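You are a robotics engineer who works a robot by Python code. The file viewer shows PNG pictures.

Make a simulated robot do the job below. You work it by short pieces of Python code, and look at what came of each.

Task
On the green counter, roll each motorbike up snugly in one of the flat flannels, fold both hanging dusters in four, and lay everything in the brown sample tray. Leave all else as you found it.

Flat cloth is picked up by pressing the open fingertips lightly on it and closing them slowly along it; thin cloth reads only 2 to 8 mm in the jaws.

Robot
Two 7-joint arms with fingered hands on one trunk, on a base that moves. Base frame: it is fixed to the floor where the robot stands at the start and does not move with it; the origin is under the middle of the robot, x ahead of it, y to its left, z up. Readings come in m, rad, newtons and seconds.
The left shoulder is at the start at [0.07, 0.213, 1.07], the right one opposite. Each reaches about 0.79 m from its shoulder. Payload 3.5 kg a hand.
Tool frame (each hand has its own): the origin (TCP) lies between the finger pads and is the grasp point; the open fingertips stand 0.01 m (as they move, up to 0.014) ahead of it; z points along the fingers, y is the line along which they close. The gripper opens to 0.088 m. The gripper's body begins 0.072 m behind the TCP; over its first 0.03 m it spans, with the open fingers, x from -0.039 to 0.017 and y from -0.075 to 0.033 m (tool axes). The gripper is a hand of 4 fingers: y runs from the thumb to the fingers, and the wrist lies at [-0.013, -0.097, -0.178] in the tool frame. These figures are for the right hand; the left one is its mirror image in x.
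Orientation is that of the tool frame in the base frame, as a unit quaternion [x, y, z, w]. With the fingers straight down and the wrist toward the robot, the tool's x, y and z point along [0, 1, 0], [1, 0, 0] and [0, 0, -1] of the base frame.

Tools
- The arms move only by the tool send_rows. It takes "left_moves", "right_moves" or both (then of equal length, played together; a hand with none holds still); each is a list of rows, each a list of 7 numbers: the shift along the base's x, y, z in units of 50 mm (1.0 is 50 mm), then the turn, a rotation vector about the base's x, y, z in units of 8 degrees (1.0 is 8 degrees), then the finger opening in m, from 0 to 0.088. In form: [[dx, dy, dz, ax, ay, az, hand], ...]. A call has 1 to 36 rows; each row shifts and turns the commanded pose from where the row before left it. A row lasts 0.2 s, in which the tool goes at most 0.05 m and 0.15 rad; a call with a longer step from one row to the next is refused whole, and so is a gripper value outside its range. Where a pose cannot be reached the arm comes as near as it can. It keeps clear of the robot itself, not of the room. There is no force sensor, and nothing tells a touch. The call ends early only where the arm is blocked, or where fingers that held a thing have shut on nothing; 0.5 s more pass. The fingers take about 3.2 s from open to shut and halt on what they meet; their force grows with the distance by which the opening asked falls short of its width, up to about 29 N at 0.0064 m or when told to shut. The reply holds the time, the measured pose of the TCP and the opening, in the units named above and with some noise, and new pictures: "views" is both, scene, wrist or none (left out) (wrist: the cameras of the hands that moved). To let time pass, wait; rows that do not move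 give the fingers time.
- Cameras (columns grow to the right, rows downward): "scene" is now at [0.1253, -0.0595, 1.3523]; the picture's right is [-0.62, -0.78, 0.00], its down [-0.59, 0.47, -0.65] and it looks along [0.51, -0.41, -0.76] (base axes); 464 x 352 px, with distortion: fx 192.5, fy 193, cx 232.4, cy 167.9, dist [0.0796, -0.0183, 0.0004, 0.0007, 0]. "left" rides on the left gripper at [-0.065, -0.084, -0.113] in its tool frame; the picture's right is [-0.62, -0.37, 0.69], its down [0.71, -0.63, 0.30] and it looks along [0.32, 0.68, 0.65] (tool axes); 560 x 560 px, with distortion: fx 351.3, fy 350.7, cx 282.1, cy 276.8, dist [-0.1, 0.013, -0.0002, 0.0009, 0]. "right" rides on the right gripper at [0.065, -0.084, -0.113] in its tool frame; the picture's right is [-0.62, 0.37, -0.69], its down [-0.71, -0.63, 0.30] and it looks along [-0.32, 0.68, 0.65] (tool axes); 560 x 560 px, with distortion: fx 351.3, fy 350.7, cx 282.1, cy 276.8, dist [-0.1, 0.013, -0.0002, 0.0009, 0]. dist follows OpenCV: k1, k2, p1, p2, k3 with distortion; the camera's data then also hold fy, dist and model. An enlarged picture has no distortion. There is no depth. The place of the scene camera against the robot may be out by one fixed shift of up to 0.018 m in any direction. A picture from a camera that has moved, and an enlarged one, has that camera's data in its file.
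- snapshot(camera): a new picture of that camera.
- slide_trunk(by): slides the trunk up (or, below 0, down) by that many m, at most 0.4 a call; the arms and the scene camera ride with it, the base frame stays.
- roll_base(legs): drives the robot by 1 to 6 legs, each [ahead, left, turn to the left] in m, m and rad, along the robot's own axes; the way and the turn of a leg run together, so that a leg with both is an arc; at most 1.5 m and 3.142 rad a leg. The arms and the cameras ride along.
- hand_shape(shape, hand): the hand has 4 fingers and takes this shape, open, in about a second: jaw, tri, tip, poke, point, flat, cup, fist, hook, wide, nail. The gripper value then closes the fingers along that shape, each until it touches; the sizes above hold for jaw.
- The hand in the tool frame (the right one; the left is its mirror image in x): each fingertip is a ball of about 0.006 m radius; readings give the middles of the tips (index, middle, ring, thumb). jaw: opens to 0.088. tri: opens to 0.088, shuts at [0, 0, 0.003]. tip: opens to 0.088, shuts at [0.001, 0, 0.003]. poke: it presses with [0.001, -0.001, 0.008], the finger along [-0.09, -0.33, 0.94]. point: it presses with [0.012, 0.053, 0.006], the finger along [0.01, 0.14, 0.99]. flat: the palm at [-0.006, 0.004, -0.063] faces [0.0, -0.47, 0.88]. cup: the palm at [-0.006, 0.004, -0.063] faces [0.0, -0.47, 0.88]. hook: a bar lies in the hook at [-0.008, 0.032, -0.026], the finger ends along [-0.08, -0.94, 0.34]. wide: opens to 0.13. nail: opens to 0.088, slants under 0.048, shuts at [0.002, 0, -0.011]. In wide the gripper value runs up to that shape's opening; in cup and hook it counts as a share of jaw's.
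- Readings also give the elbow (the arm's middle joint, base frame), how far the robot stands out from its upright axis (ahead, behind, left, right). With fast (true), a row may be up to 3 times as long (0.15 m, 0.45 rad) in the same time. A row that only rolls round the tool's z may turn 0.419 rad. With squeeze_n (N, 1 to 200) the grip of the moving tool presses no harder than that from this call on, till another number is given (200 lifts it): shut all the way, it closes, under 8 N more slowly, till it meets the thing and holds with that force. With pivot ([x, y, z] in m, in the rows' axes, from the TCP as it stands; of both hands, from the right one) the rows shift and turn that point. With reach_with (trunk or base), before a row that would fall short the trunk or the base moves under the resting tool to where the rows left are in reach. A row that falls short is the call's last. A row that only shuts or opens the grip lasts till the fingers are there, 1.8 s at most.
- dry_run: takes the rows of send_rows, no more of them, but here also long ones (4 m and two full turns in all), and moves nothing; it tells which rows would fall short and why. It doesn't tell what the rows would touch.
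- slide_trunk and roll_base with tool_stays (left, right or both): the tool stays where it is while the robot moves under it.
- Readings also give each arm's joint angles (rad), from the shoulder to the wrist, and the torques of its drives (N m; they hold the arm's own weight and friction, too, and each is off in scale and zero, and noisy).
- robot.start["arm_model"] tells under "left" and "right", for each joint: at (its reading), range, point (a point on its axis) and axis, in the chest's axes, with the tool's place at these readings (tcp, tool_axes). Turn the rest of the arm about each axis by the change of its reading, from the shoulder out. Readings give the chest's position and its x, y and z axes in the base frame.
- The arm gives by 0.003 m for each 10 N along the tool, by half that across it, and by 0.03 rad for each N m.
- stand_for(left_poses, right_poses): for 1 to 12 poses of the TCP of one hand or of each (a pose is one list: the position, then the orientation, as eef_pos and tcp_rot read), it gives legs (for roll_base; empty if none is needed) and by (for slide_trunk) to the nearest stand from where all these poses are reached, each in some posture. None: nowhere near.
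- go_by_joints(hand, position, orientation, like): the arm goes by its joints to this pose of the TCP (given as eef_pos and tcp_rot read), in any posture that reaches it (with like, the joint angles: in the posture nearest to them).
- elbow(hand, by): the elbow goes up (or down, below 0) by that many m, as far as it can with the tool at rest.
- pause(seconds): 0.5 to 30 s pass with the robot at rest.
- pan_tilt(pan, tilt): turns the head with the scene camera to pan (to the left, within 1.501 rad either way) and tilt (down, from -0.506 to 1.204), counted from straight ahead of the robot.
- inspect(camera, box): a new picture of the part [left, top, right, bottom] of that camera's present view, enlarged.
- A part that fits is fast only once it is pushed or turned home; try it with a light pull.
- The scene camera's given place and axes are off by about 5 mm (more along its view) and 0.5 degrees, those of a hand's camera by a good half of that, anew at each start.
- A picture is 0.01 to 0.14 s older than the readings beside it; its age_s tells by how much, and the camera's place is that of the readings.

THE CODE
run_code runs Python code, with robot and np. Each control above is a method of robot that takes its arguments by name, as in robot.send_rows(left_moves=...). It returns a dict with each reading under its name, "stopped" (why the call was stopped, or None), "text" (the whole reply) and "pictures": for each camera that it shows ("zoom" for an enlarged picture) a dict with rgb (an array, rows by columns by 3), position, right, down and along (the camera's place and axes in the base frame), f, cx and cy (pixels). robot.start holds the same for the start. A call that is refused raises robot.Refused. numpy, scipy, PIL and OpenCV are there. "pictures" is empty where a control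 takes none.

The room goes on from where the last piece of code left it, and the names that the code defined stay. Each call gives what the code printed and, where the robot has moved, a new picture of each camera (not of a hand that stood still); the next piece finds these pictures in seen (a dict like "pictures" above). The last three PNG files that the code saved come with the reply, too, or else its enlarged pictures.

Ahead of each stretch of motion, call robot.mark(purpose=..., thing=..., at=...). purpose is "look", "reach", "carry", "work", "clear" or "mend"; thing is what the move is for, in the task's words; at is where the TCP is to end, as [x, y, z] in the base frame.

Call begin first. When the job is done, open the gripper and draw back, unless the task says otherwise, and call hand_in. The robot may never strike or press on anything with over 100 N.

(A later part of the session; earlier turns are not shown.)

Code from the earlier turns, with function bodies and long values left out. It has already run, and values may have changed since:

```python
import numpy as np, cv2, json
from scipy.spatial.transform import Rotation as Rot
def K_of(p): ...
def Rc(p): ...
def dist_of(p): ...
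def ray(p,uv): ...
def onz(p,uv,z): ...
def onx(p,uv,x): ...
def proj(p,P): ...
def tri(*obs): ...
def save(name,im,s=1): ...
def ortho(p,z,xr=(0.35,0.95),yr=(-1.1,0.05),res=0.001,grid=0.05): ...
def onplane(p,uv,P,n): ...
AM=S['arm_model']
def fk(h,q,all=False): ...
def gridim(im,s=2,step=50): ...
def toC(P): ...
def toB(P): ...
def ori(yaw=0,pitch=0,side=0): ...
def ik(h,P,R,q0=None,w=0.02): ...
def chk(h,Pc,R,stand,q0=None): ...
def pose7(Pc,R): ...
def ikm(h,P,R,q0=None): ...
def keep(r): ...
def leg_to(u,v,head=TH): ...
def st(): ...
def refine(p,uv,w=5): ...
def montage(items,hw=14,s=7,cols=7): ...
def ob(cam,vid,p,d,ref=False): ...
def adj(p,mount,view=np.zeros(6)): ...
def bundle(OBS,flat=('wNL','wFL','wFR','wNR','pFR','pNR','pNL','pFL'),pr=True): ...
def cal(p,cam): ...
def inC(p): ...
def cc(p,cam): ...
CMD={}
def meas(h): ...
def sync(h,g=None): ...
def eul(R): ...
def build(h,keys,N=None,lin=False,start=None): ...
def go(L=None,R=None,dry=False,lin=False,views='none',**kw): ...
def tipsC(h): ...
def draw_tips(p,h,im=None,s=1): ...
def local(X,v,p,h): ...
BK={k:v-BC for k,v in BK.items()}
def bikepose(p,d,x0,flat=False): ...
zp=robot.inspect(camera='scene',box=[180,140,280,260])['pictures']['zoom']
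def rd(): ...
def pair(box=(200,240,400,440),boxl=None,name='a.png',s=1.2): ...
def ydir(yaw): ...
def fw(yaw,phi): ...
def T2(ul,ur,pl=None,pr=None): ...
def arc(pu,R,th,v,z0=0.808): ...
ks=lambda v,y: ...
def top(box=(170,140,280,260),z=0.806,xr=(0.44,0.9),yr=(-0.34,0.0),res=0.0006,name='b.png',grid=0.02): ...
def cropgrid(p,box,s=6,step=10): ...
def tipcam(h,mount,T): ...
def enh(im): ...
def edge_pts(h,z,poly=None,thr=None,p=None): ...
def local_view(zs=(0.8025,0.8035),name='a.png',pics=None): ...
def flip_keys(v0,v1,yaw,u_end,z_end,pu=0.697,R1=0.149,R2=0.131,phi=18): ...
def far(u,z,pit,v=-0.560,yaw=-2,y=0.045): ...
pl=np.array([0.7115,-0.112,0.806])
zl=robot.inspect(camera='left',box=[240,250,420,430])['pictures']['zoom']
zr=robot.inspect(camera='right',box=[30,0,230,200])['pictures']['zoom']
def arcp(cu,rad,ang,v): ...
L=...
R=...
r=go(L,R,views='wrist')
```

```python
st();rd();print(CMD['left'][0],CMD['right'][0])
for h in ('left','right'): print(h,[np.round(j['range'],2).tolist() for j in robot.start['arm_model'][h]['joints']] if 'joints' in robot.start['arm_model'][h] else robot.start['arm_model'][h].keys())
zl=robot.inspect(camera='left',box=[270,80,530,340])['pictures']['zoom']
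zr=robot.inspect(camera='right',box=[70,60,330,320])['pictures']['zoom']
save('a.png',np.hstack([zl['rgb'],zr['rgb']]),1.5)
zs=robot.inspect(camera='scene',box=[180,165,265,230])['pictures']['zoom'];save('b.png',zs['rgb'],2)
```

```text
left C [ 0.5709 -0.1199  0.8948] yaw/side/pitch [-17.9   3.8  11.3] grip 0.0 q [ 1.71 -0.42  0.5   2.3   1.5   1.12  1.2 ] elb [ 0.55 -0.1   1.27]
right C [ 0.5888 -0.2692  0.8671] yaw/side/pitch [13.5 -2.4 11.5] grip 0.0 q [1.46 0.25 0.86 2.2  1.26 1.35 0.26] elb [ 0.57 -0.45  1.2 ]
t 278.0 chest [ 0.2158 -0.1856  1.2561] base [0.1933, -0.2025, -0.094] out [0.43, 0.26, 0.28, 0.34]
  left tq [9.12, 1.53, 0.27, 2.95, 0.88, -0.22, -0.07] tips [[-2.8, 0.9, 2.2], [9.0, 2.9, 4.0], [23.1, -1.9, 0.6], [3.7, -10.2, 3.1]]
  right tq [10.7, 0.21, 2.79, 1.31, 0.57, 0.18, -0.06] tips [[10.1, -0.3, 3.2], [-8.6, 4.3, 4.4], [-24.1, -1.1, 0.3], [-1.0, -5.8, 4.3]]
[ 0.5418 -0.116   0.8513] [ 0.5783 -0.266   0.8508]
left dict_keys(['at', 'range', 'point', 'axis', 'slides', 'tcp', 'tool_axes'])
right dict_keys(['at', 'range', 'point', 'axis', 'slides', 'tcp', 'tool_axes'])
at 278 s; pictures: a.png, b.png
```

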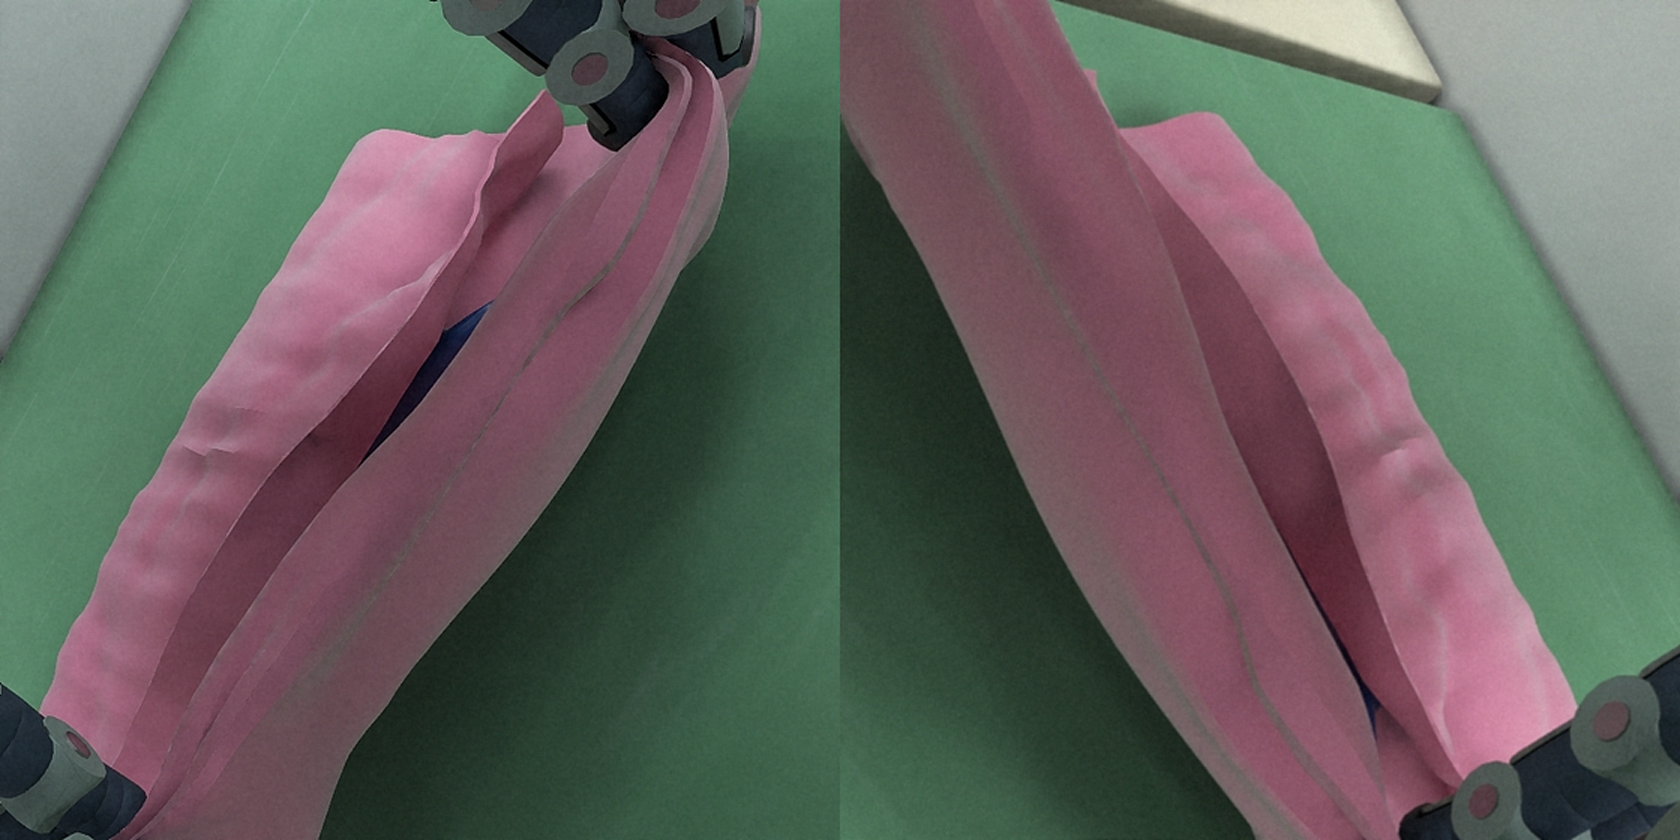

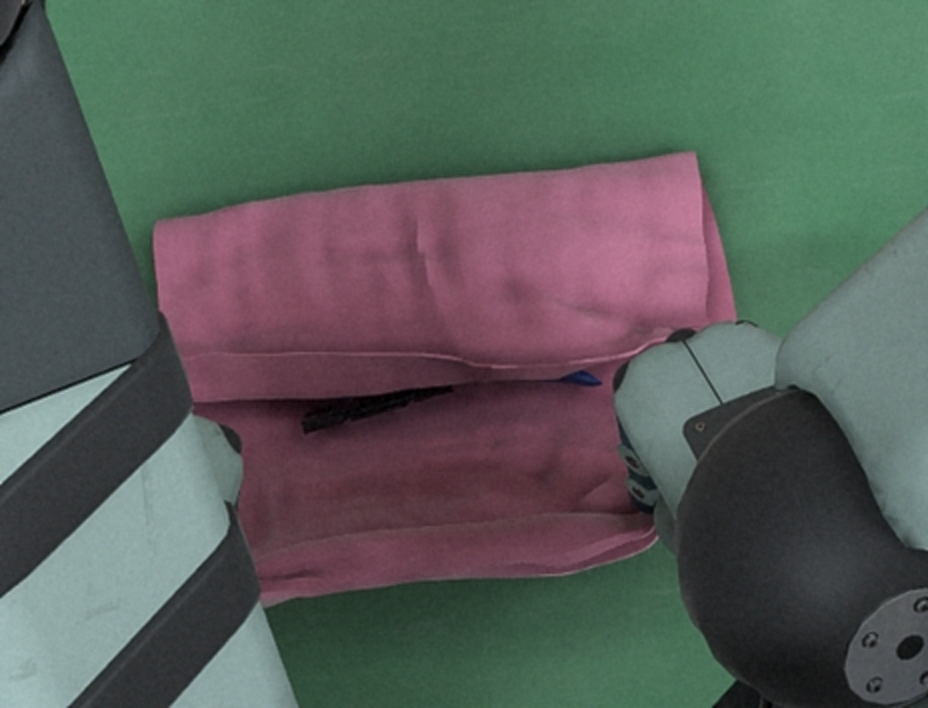

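```python
print(np.round(AM['left']['range'],2).tolist());print(np.round(AM['right']['range'],2).tolist())
sync('left');sync('right')
L=[(7,(0.503,-0.120,0.820),(-18,2,0),0.0)]
R=[(7,(0.528,-0.269,0.822),(14,2,0),0.0)]
go(L,R,dry=True)
```

```text
[[-1.15, 2.97], [-0.4, 2.57], [-2.57, 2.57], [0.03, 2.51], [-1.47, 1.47], [-2.01, 2.01], [-3.0, 3.0]]
[[-1.15, 2.97], [-0.4, 2.57], [-2.57, 2.57], [0.03, 2.51], [-1.47, 1.47], [-2.01, 2.01], [-3.0, 3.0]]
left max step 0.022 m 0.037 rad
right max step 0.016 m 0.037 rad
every row is in reach
left fingertips at the last pose, as now bent (base frame): [[0.488, -0.168, 0.817], [0.494, -0.158, 0.816], [0.495, -0.143, 0.82], [0.48, -0.158, 0.817]]
right fingertips at the last pose, as now bent (base frame): [[0.498, -0.306, 0.819], [0.505, -0.324, 0.817], [0.502, -0.339, 0.822], [0.494, -0.318, 0.818]]
at 278 s; pictures: scene
```

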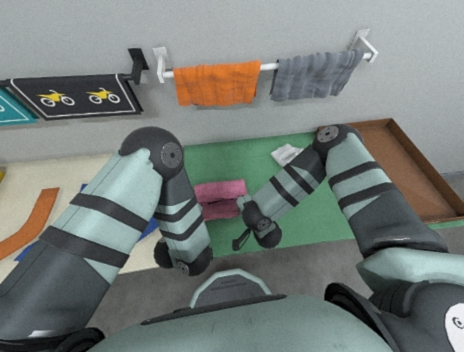

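```python
def safe(L=None,R=None,**kw):
    "dry-run first; move only if all rows are in reach"
    N=max(k[-1][0] for k in (L,R) if k);a={}
    for h,k in (('left',L),('right',R)):
        if k: a[h+'_moves'],_=build(h,k,N,kw.get('lin',False))
    t=robot.dry_run(**a)['text']
    if 'every row is in reach' not in t:
        print('NOT MOVED:',t.split('\n')[0:2]);return None
    return go(L,R,**kw)
L=[(7,(0.503,-0.120,0.820),(-18,2,0),0.0),(11,(0.497,-0.118,0.821),(-18,2,0),0.02),(15,(0.515,-0.125,0.868),(-24,2,0),0.02)]
R=[(7,(0.528,-0.269,0.822),(14,2,0),0.0),(11,(0.522,-0.270,0.823),(14,2,0),0.02),(15,(0.535,-0.265,0.868),(22,2,0),0.02)]
robot.mark(purpose='mend',thing='pink flannel: lay the outer end flat',at=list(toB(L[0][1])))
r=safe(L,R,views='wrist')
if r:
    st();save('a.png',np.hstack([r['pictures']['left']['rgb'],r['pictures']['right']['rgb']]),1.5)
    zs=top(box=(165,150,275,260),z=0.81,xr=(0.44,0.78),yr=(-0.34,-0.04),res=0.0004)
```

```text
left at [ 0.5135 -0.1227  0.8679] ypr [-23.6   1.6   0.1] off mm [-1.5  2.3 -0.1] grip 0.0216 q [ 1.67 -0.22  0.59  2.36  1.12  1.18  0.62]
right at [ 0.5352 -0.2643  0.8687] ypr [22.1  2.1 -0.3] off mm [0.2 0.7 0.7] grip 0.0207 q [1.74 0.01 0.51 2.35 0.62 1.19 0.04]
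left C [ 0.5135 -0.1227  0.8679] yaw/side/pitch [-23.6   0.1   1.6] grip 0.0216 q [ 1.67 -0.22  0.59  2.36  1.12  1.18  0.62] elb [ 0.57 -0.05  1.26]
right C [ 0.5352 -0.2643  0.8687] yaw/side/pitch [22.1 -0.3  2.1] grip 0.0207 q [1.74 0.01 0.51 2.35 0.62 1.19 0.04] elb [ 0.58 -0.39  1.28]
t 282.2 chest [ 0.2159 -0.185   1.2561] base [0.1933, -0.2026, -0.094] out [0.44, 0.26, 0.28, 0.28]
at 282 s; pictures: scene, right, left, a.png, b.png
```

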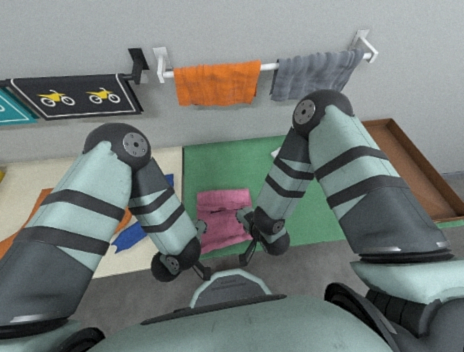

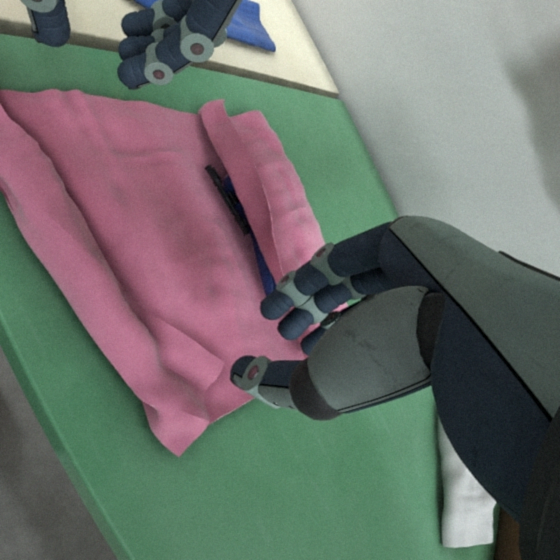

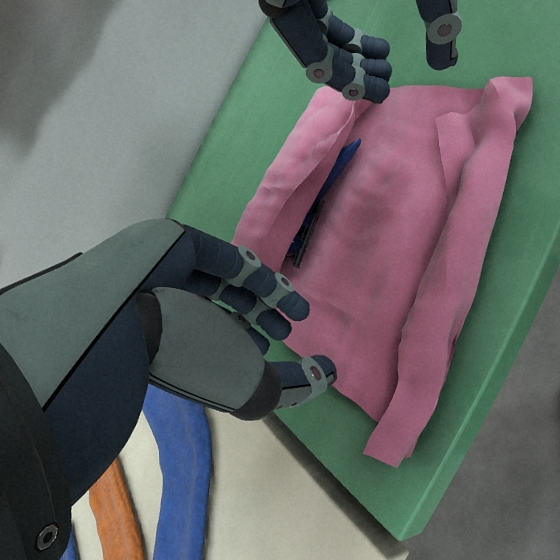

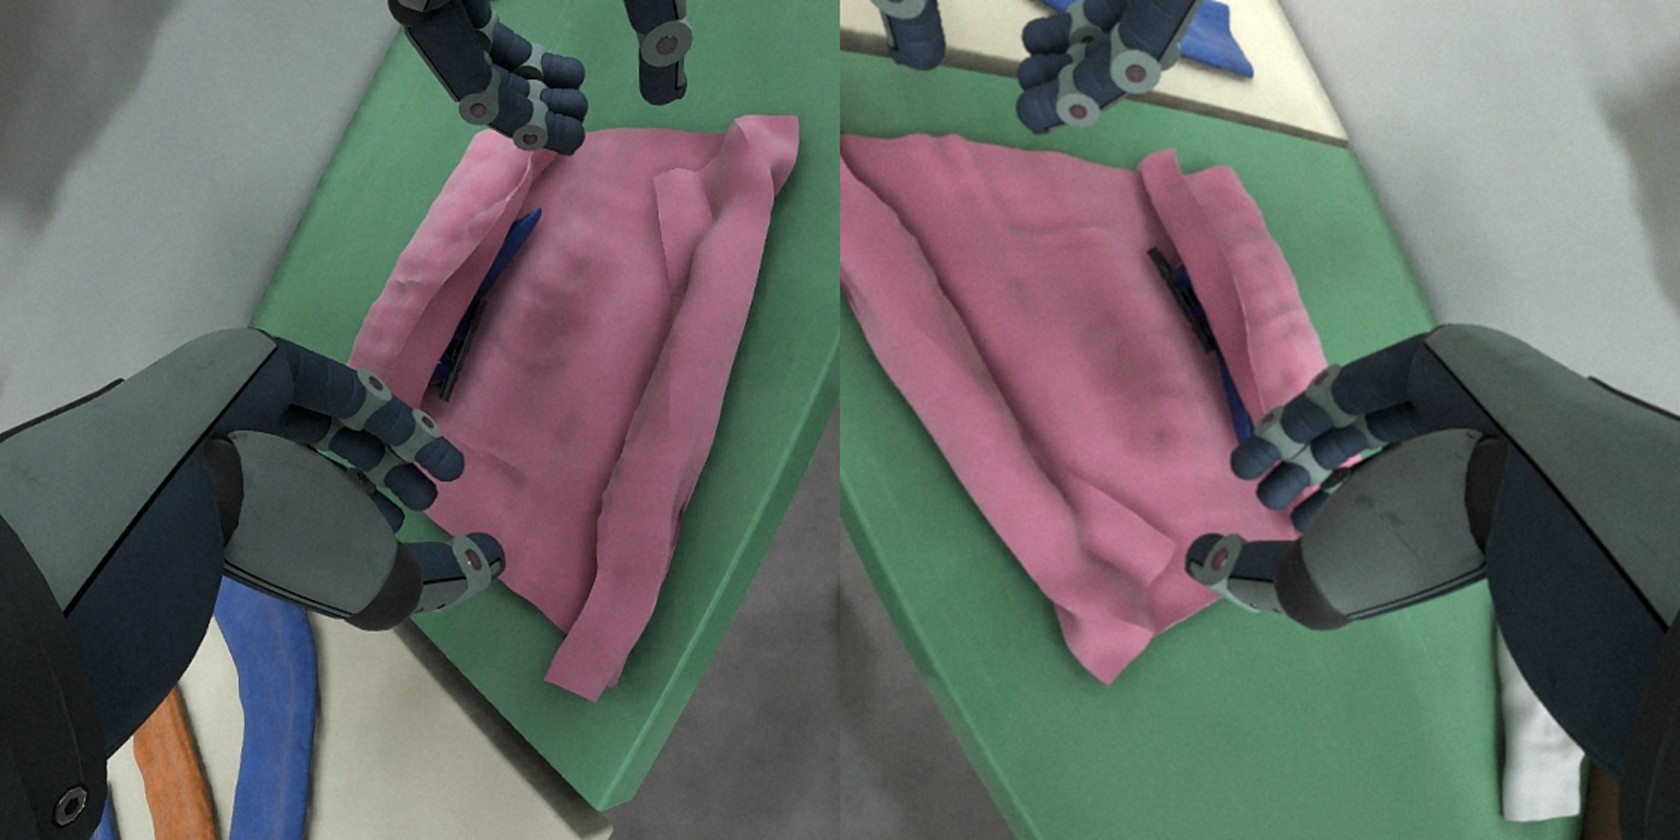

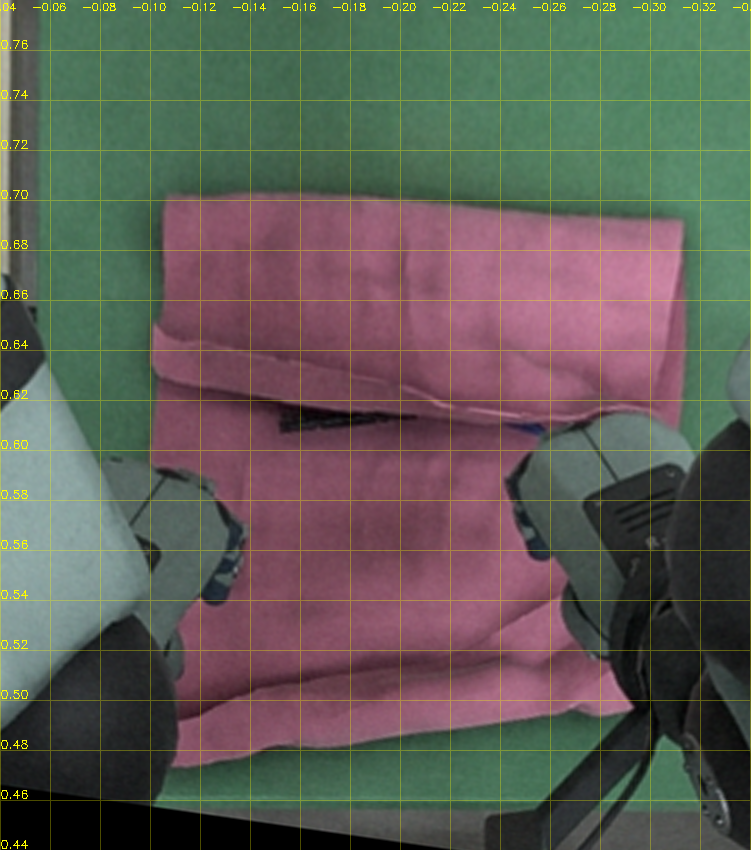

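```python
R=[(4,(0.572,-0.215,0.850),(10,8,0),0.013),(7,(0.583,-0.188,0.825),(2,9,0),0.013),(9,(0.583,-0.187,0.8122),(2,9,0),0.013),(18,(0.6040,-0.1863,0.8125),(2,4.5,0),0.055),(19,None,None,None)]
L=[(8,(0.60,-0.055,0.895),(-40,0,0),0.013),(19,None,None,None)]
robot.mark(purpose='mend',thing='blue motorbike: seat it deeper in the pink flannel',at=list(toB(R[3][1])))
r=safe(L,R,views='wrist',lin=True)
if r:
    rd();save('a.png',np.hstack([r['pictures']['left']['rgb'],r['pictures']['right']['rgb']]),1.5)
    zs=top(box=(165,145,275,255),z=0.81,xr=(0.44,0.78),yr=(-0.34,-0.04),res=0.0004)
```

```text
left at [ 0.5986 -0.0526  0.8954] ypr [-39.7  -0.2  -0.3] off mm [-1.4  2.4  0.4] grip 0.0126 q [ 2.02  0.06 -0.08  2.23 -0.6   0.62 -1.03]
right at [ 0.6032 -0.183   0.8142] ypr [ 2.   4.5 -0.4] off mm [-0.8  3.3  1.7] grip 0.0537 q [ 1.46 -0.22  0.76  1.78  1.18  0.92  0.55]
  left tq [11.72, -0.66, 0.01, 1.18, -0.69, 0.29, 0.02] tips [[-4.9, 12.6, 2.9], [9.4, 12.3, 3.1], [22.8, 14.0, -0.2], [-0.3, -12.9, 2.5]]
  right tq [10.48, -0.34, 2.76, 0.67, 0.36, 0.05, -0.03] tips [[5.4, 32.5, 2.4], [-9.7, 32.6, 3.9], [-24.2, 33.3, 0.4], [0.3, -33.9, 2.7]]
at 287 s; pictures: scene, right, left, a.png, b.png
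```

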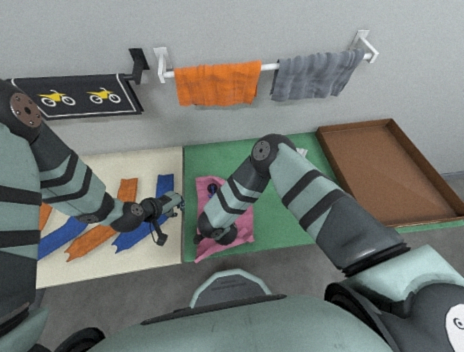

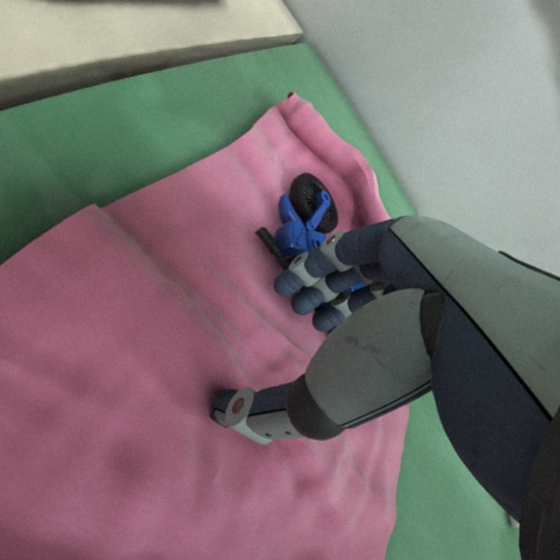

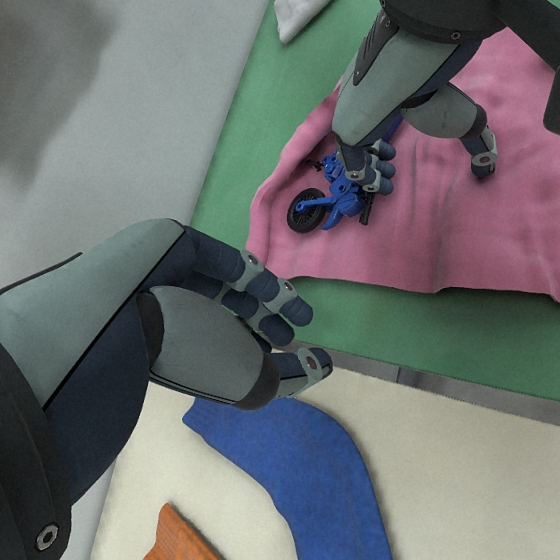

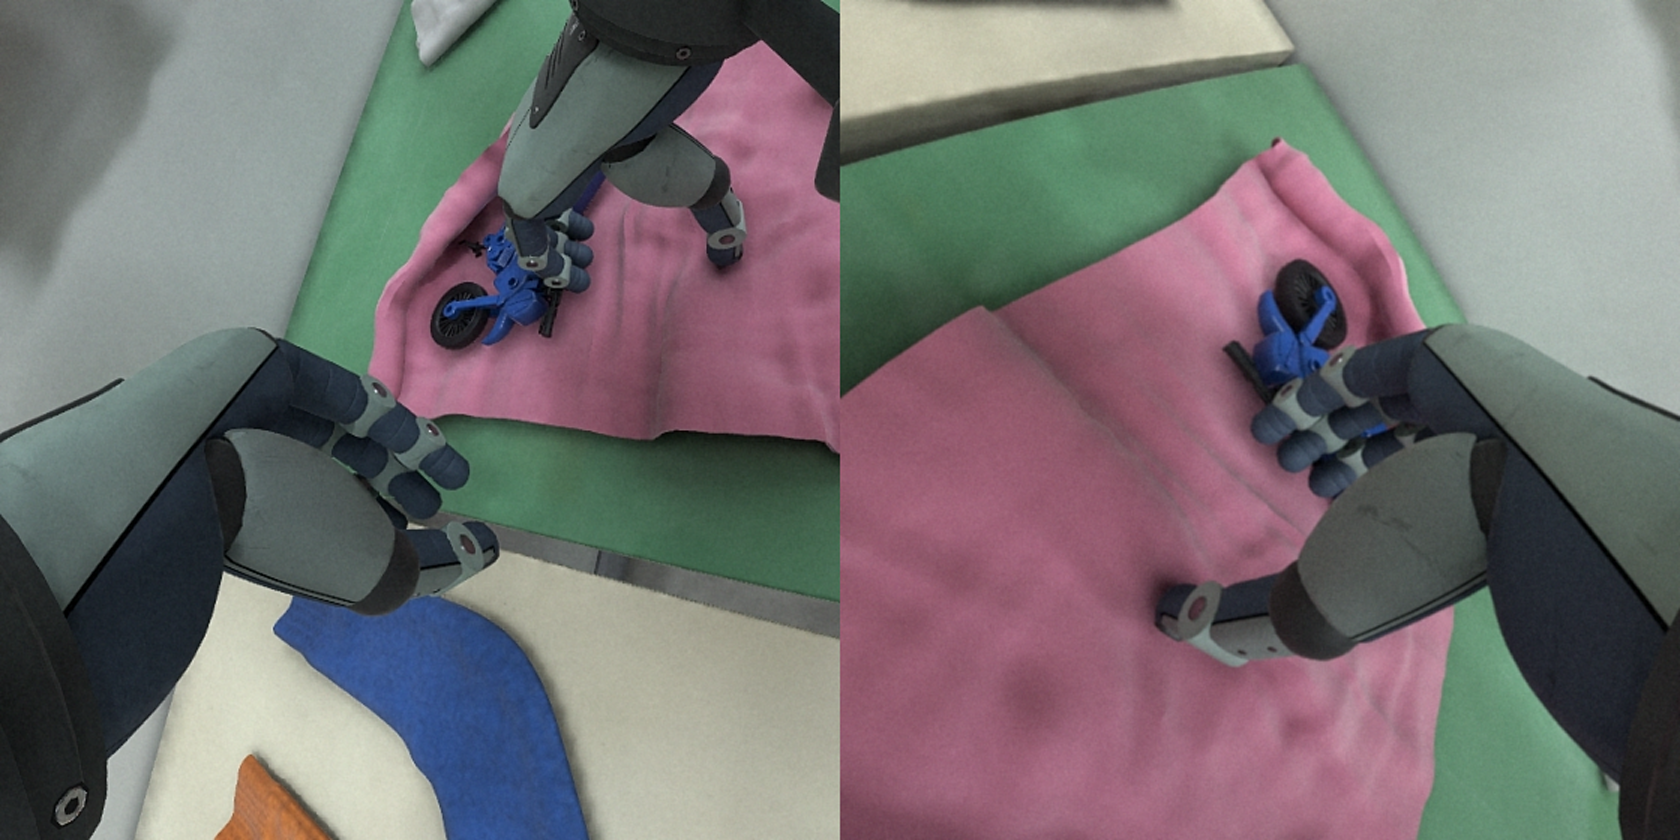

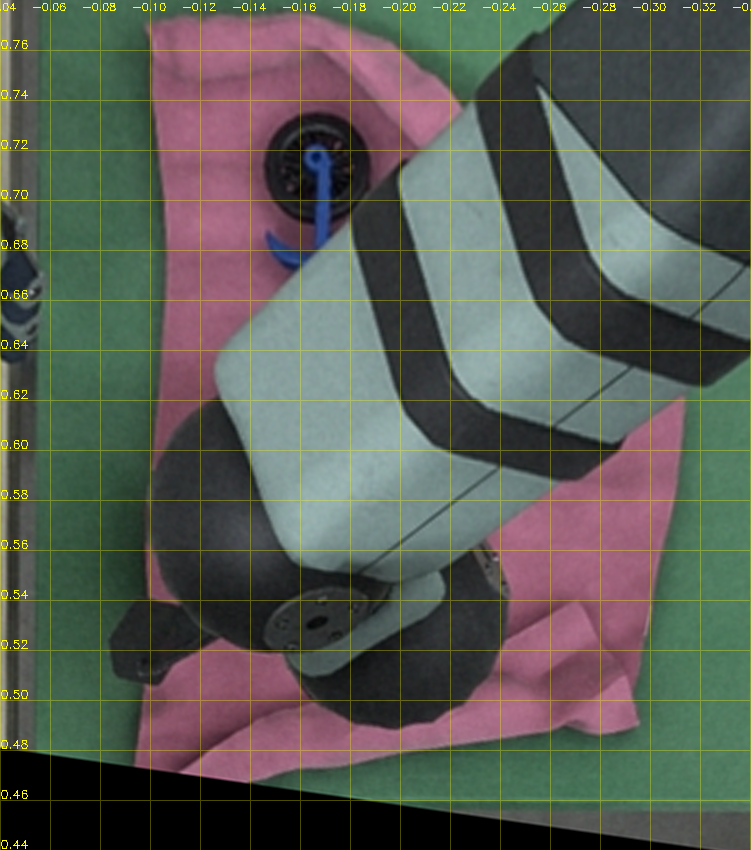

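```python
zl=robot.inspect(camera='left',box=[230,70,460,300])['pictures']['zoom']
zr=robot.inspect(camera='right',box=[220,70,430,280])['pictures']['zoom']
save('a.png',np.hstack([zl['rgb'],zr['rgb']]),1.6)
sl=robot.snapshot(camera='left')['pictures']['left']
save('b.png',ortho(cc(sl,'left'),0.81,xr=(0.52,0.84),yr=(-0.36,-0.06),res=0.0004,grid=0.02))
```

```text
at 287 s; pictures: a.png, b.png
```

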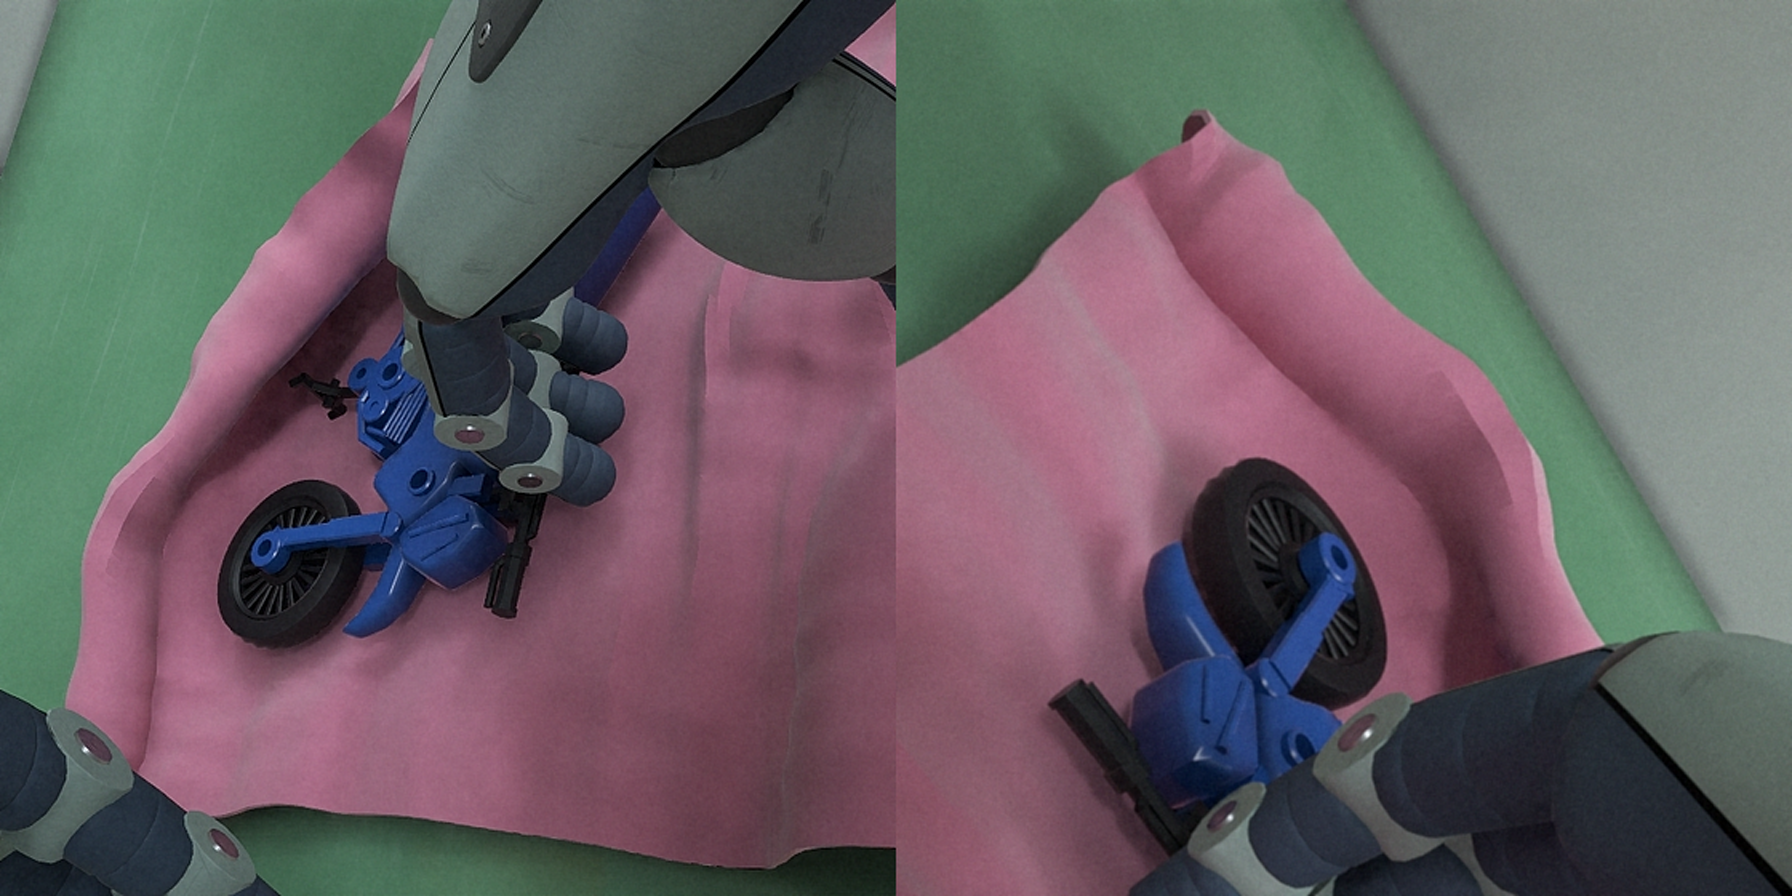

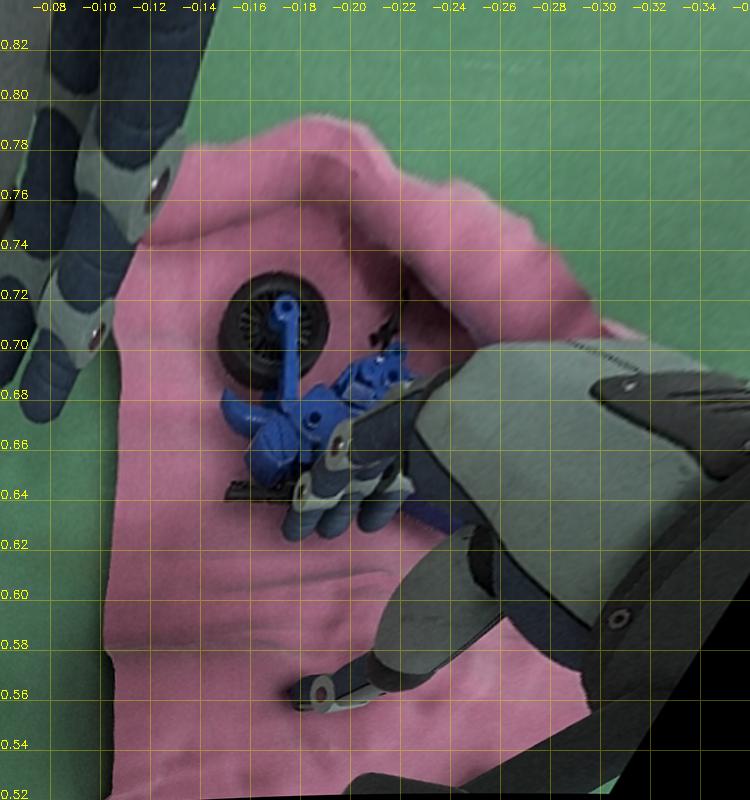

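```python
A=cc(zl,'left');B=cc(zr,'right')
d={'front hub':(268,549),'tank hole':(421,482),'fender tip':(345,630),'bar front':(503,612),'stand a':(297,380),'stand b':(335,412),'engine hole':(390,371),'stand pivot':(365,372)}
x,e=bikepose(A,{k:np.array(v)/1.6 for k,v in d.items()},[0.67,-0.21,0.814,np.radians(-110)])
print(np.round(x[:3],4),np.degrees(x[3:]).round(1),e)
Rb=Rot.from_euler('ZXY',x[3:]).as_matrix()
for k in BK: print(k,np.round(Rb@BK[k]+x[:3],3))
print(tipsC('right'))
```

```text
[ 0.6743 -0.2076  0.8033] [-113.8    0.3   -0.5] 0.9045795945237474
bar front [ 0.648 -0.154  0.803]
bar rear [ 0.645 -0.21   0.803]
engine hole [ 0.687 -0.214  0.812]
fender tip [ 0.69  -0.153  0.802]
front hub [ 0.714 -0.173  0.812]
rear hub [ 0.675 -0.26   0.812]
stand a [ 0.72  -0.221  0.811]
stand b [ 0.72  -0.221  0.794]
stand pivot [ 0.698 -0.218  0.811]
tail hole [ 0.641 -0.246  0.81 ]
tail tip [ 0.627 -0.259  0.805]
tank hole [ 0.671 -0.184  0.812]
[[ 0.6356 -0.1765  0.8143]
 [ 0.6363 -0.1916  0.8129]
 [ 0.6373 -0.206   0.8166]
 [ 0.5696 -0.1839  0.8089]]
at 287 s; pictures: none, as the robot has not moved
```

```python
R=[(2,(0.600,-0.190,0.824),(2,6,0),0.046),(8,(0.597,-0.240,0.824),(-2,9,0),0.014),(10,(0.5995,-0.243,0.8122),(-2,9,0),0.014),(18,(0.6205,-0.2437,0.8125),(-2,4.5,0),0.056),(19,None,None,None)]
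robot.mark(purpose='mend',thing='blue motorbike: square it on the pink flannel',at=list(toB(R[3][1])))
r=safe(None,R,views='wrist',lin=True)
if r:
    rd();zl=robot.inspect(camera='left',box=[230,40,460,270])['pictures']['zoom']
    save('a.png',np.hstack([zl['rgb'],r['pictures']['right']['rgb']]),1.6)
    zs=top(box=(165,145,275,255),z=0.81,xr=(0.46,0.82),yr=(-0.34,-0.04),res=0.0004)
```

```text
right at [ 0.6191 -0.2404  0.8141] ypr [-1.7  4.2 -0.3] off mm [-1.4  3.3  1.6] grip 0.0447 q [ 1.57 -0.16  0.59  1.88  1.01  0.9   0.6 ]
  left tq [11.23, -0.39, 0.03, 0.99, -0.7, 0.22, 0.07] tips [[-4.9, 12.6, 2.9], [9.4, 12.3, 3.1], [22.8, 14.0, -0.2], [-0.3, -12.9, 2.5]]
  right tq [10.49, 0.03, 1.45, -0.11, 0.29, 0.29, -0.01] tips [[4.5, 26.9, 2.9], [-8.7, 28.9, 3.4], [-23.0, 26.9, 0.5], [0.4, -27.9, 1.8]]
at 292 s; pictures: scene, right, a.png, b.png
```

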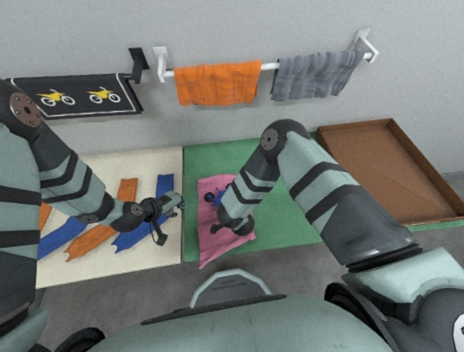

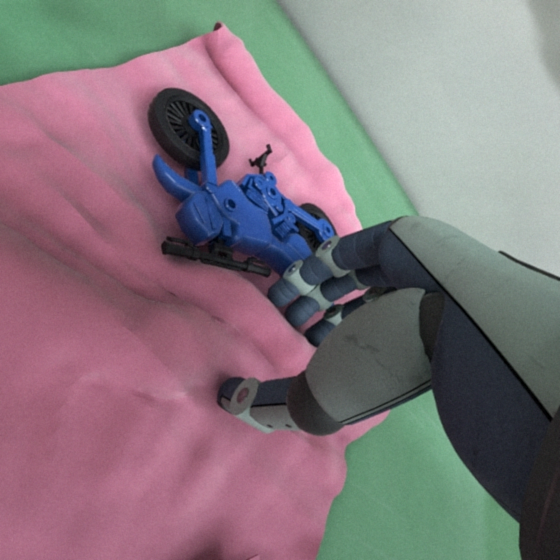

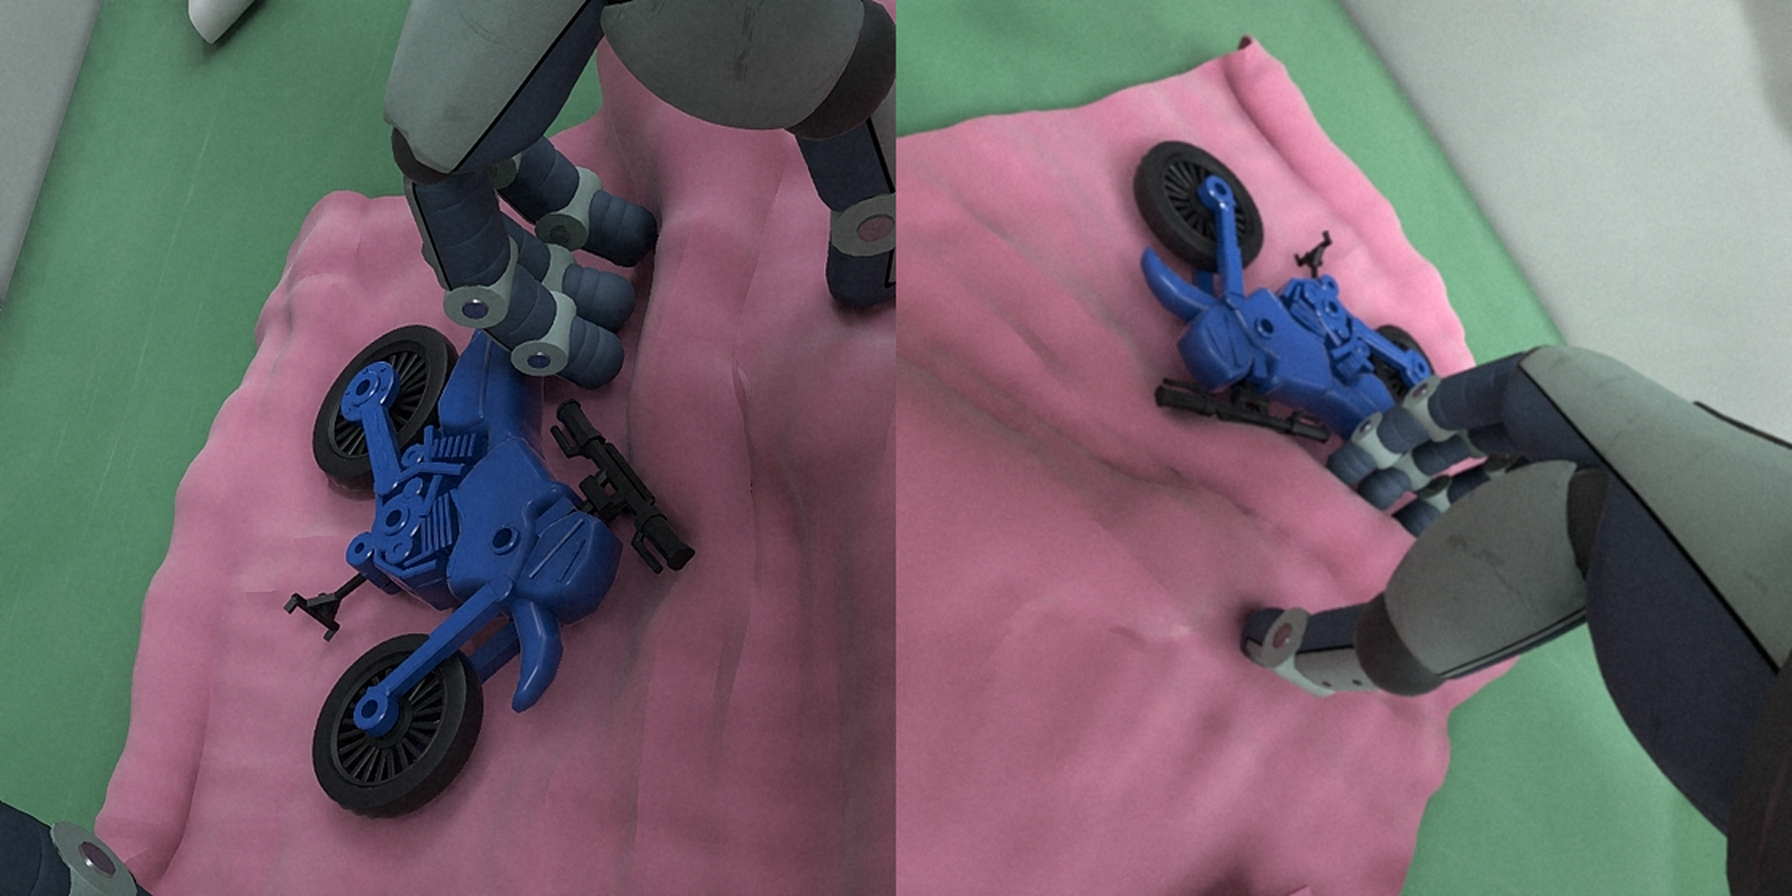

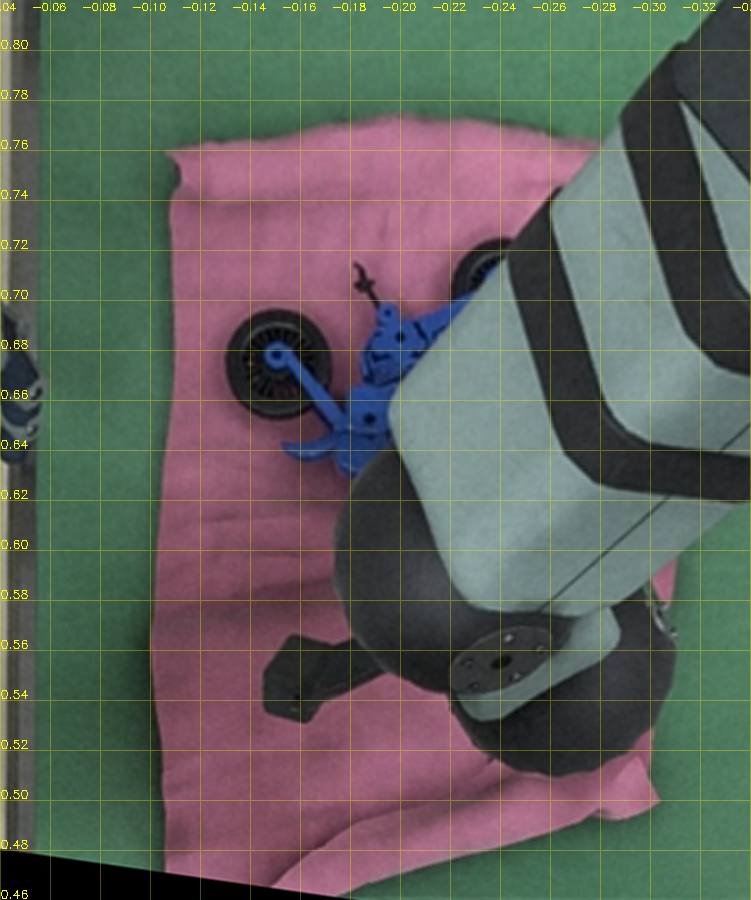

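```python
save('b.png',ortho(cc(zp,'scene'),0.804,xr=(0.44,0.94),yr=(-0.34,-0.02),res=0.0006,grid=0.02))
zr=robot.inspect(camera='right',box=[150,0,330,180])['pictures']['zoom']
zl=robot.inspect(camera='left',box=[230,70,420,260])['pictures']['zoom']
save('a.png',np.hstack([zl['rgb'],zr['rgb']]),1.5)
zs=robot.inspect(camera='scene',box=[180,215,270,280])['pictures']['zoom'];save('c.png',zs['rgb'],1.8)
```

```text
at 292 s; pictures: b.png, a.png, c.png
```

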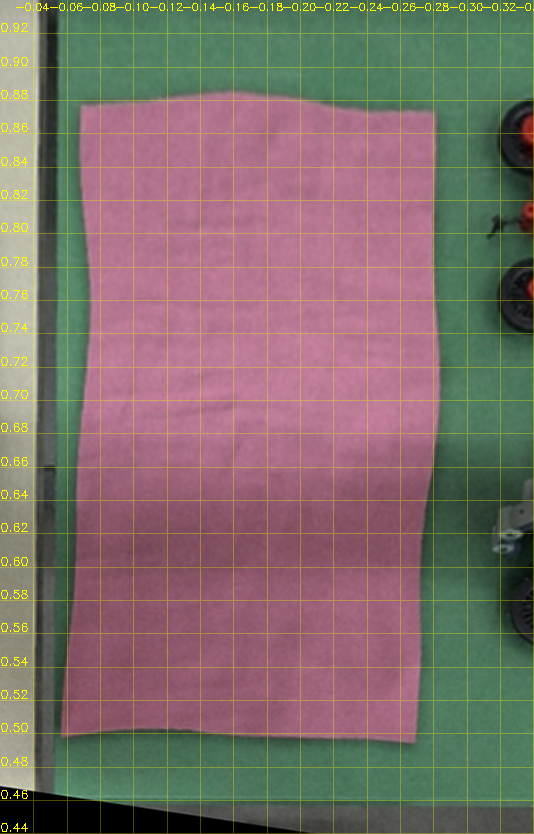

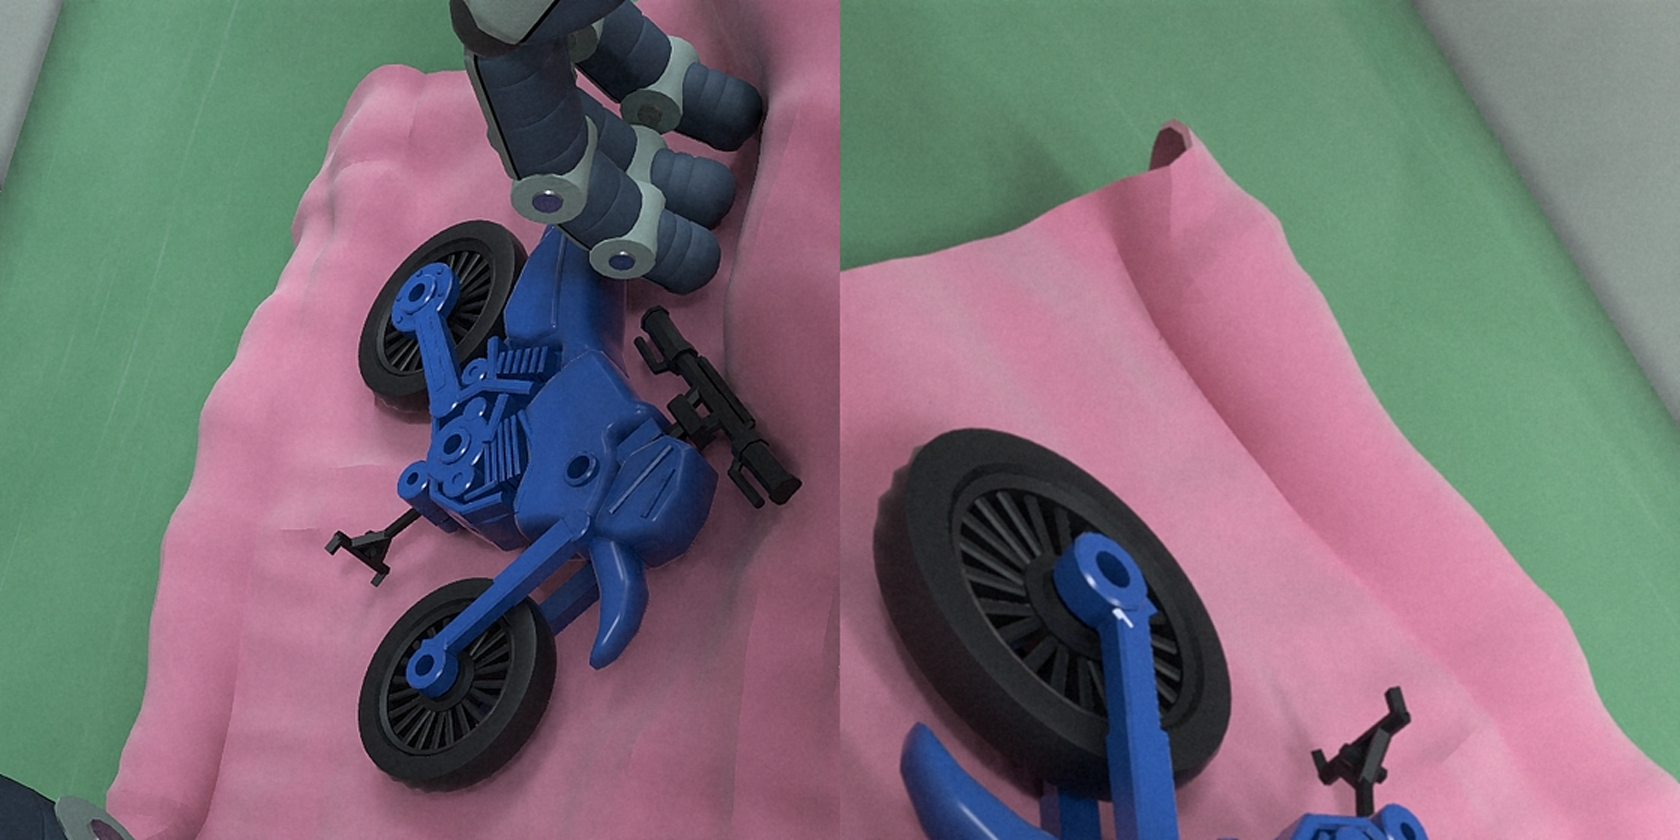

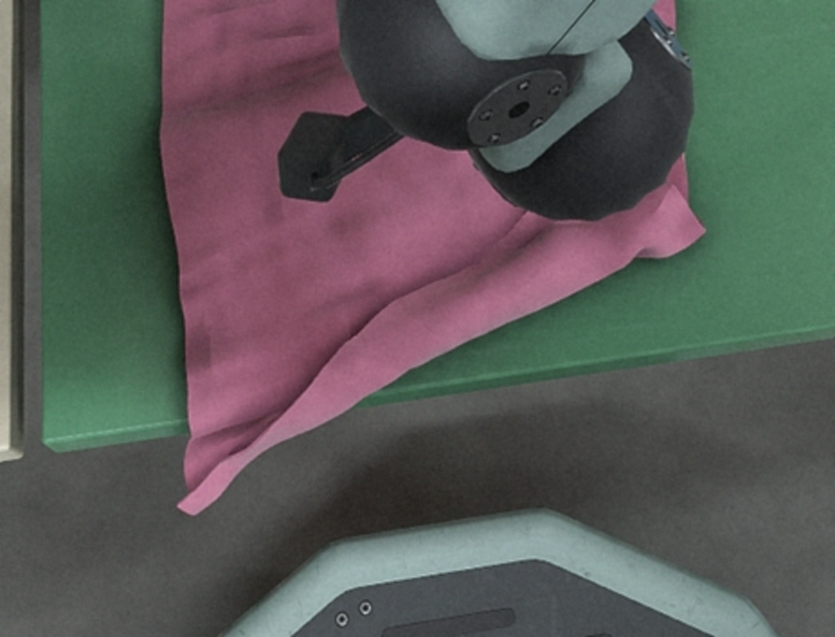

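```python
R=[(3,(0.617,-0.245,0.845),(0,4,0),0.04),(7,(0.68,-0.275,0.872),(8,2,0),0.034),(12,(0.750,-0.288,0.850),(14,1,0),0.034)]
L=[(3,(0.62,-0.058,0.895),(-38,0,0),0.02),(7,(0.70,-0.095,0.885),(-28,0,0),0.03),(12,(0.750,-0.137,0.850),(-18,0.3,0),0.034)]
robot.mark(purpose='mend',thing='pink flannel: take the far end',at=list(toB(R[-1][1])))
r=safe(L,R,views='wrist')
if r:
    save('a.png',np.hstack([r['pictures']['left']['rgb'],r['pictures']['right']['rgb']]),1.5)
    zs=top(box=(165,135,275,245),z=0.81,xr=(0.46,0.82),yr=(-0.36,-0.06),res=0.0004)
```

```text
left at [ 0.7485 -0.1345  0.8498] ypr [-17.8  -0.2   0.1] off mm [-1.5  2.5 -0.2] grip 0.0327 q [ 1.84 -0.21  0.2   1.59  0.08  0.39 -0.1 ]
right at [ 0.7492 -0.2845  0.8491] ypr [14.1  0.9 -0.4] off mm [-0.8  3.5 -0.9] grip 0.0336 q [ 1.81  0.08  0.35  1.66  0.17  0.48 -0.32]
at 296 s; pictures: scene, right, left, a.png, b.png
```

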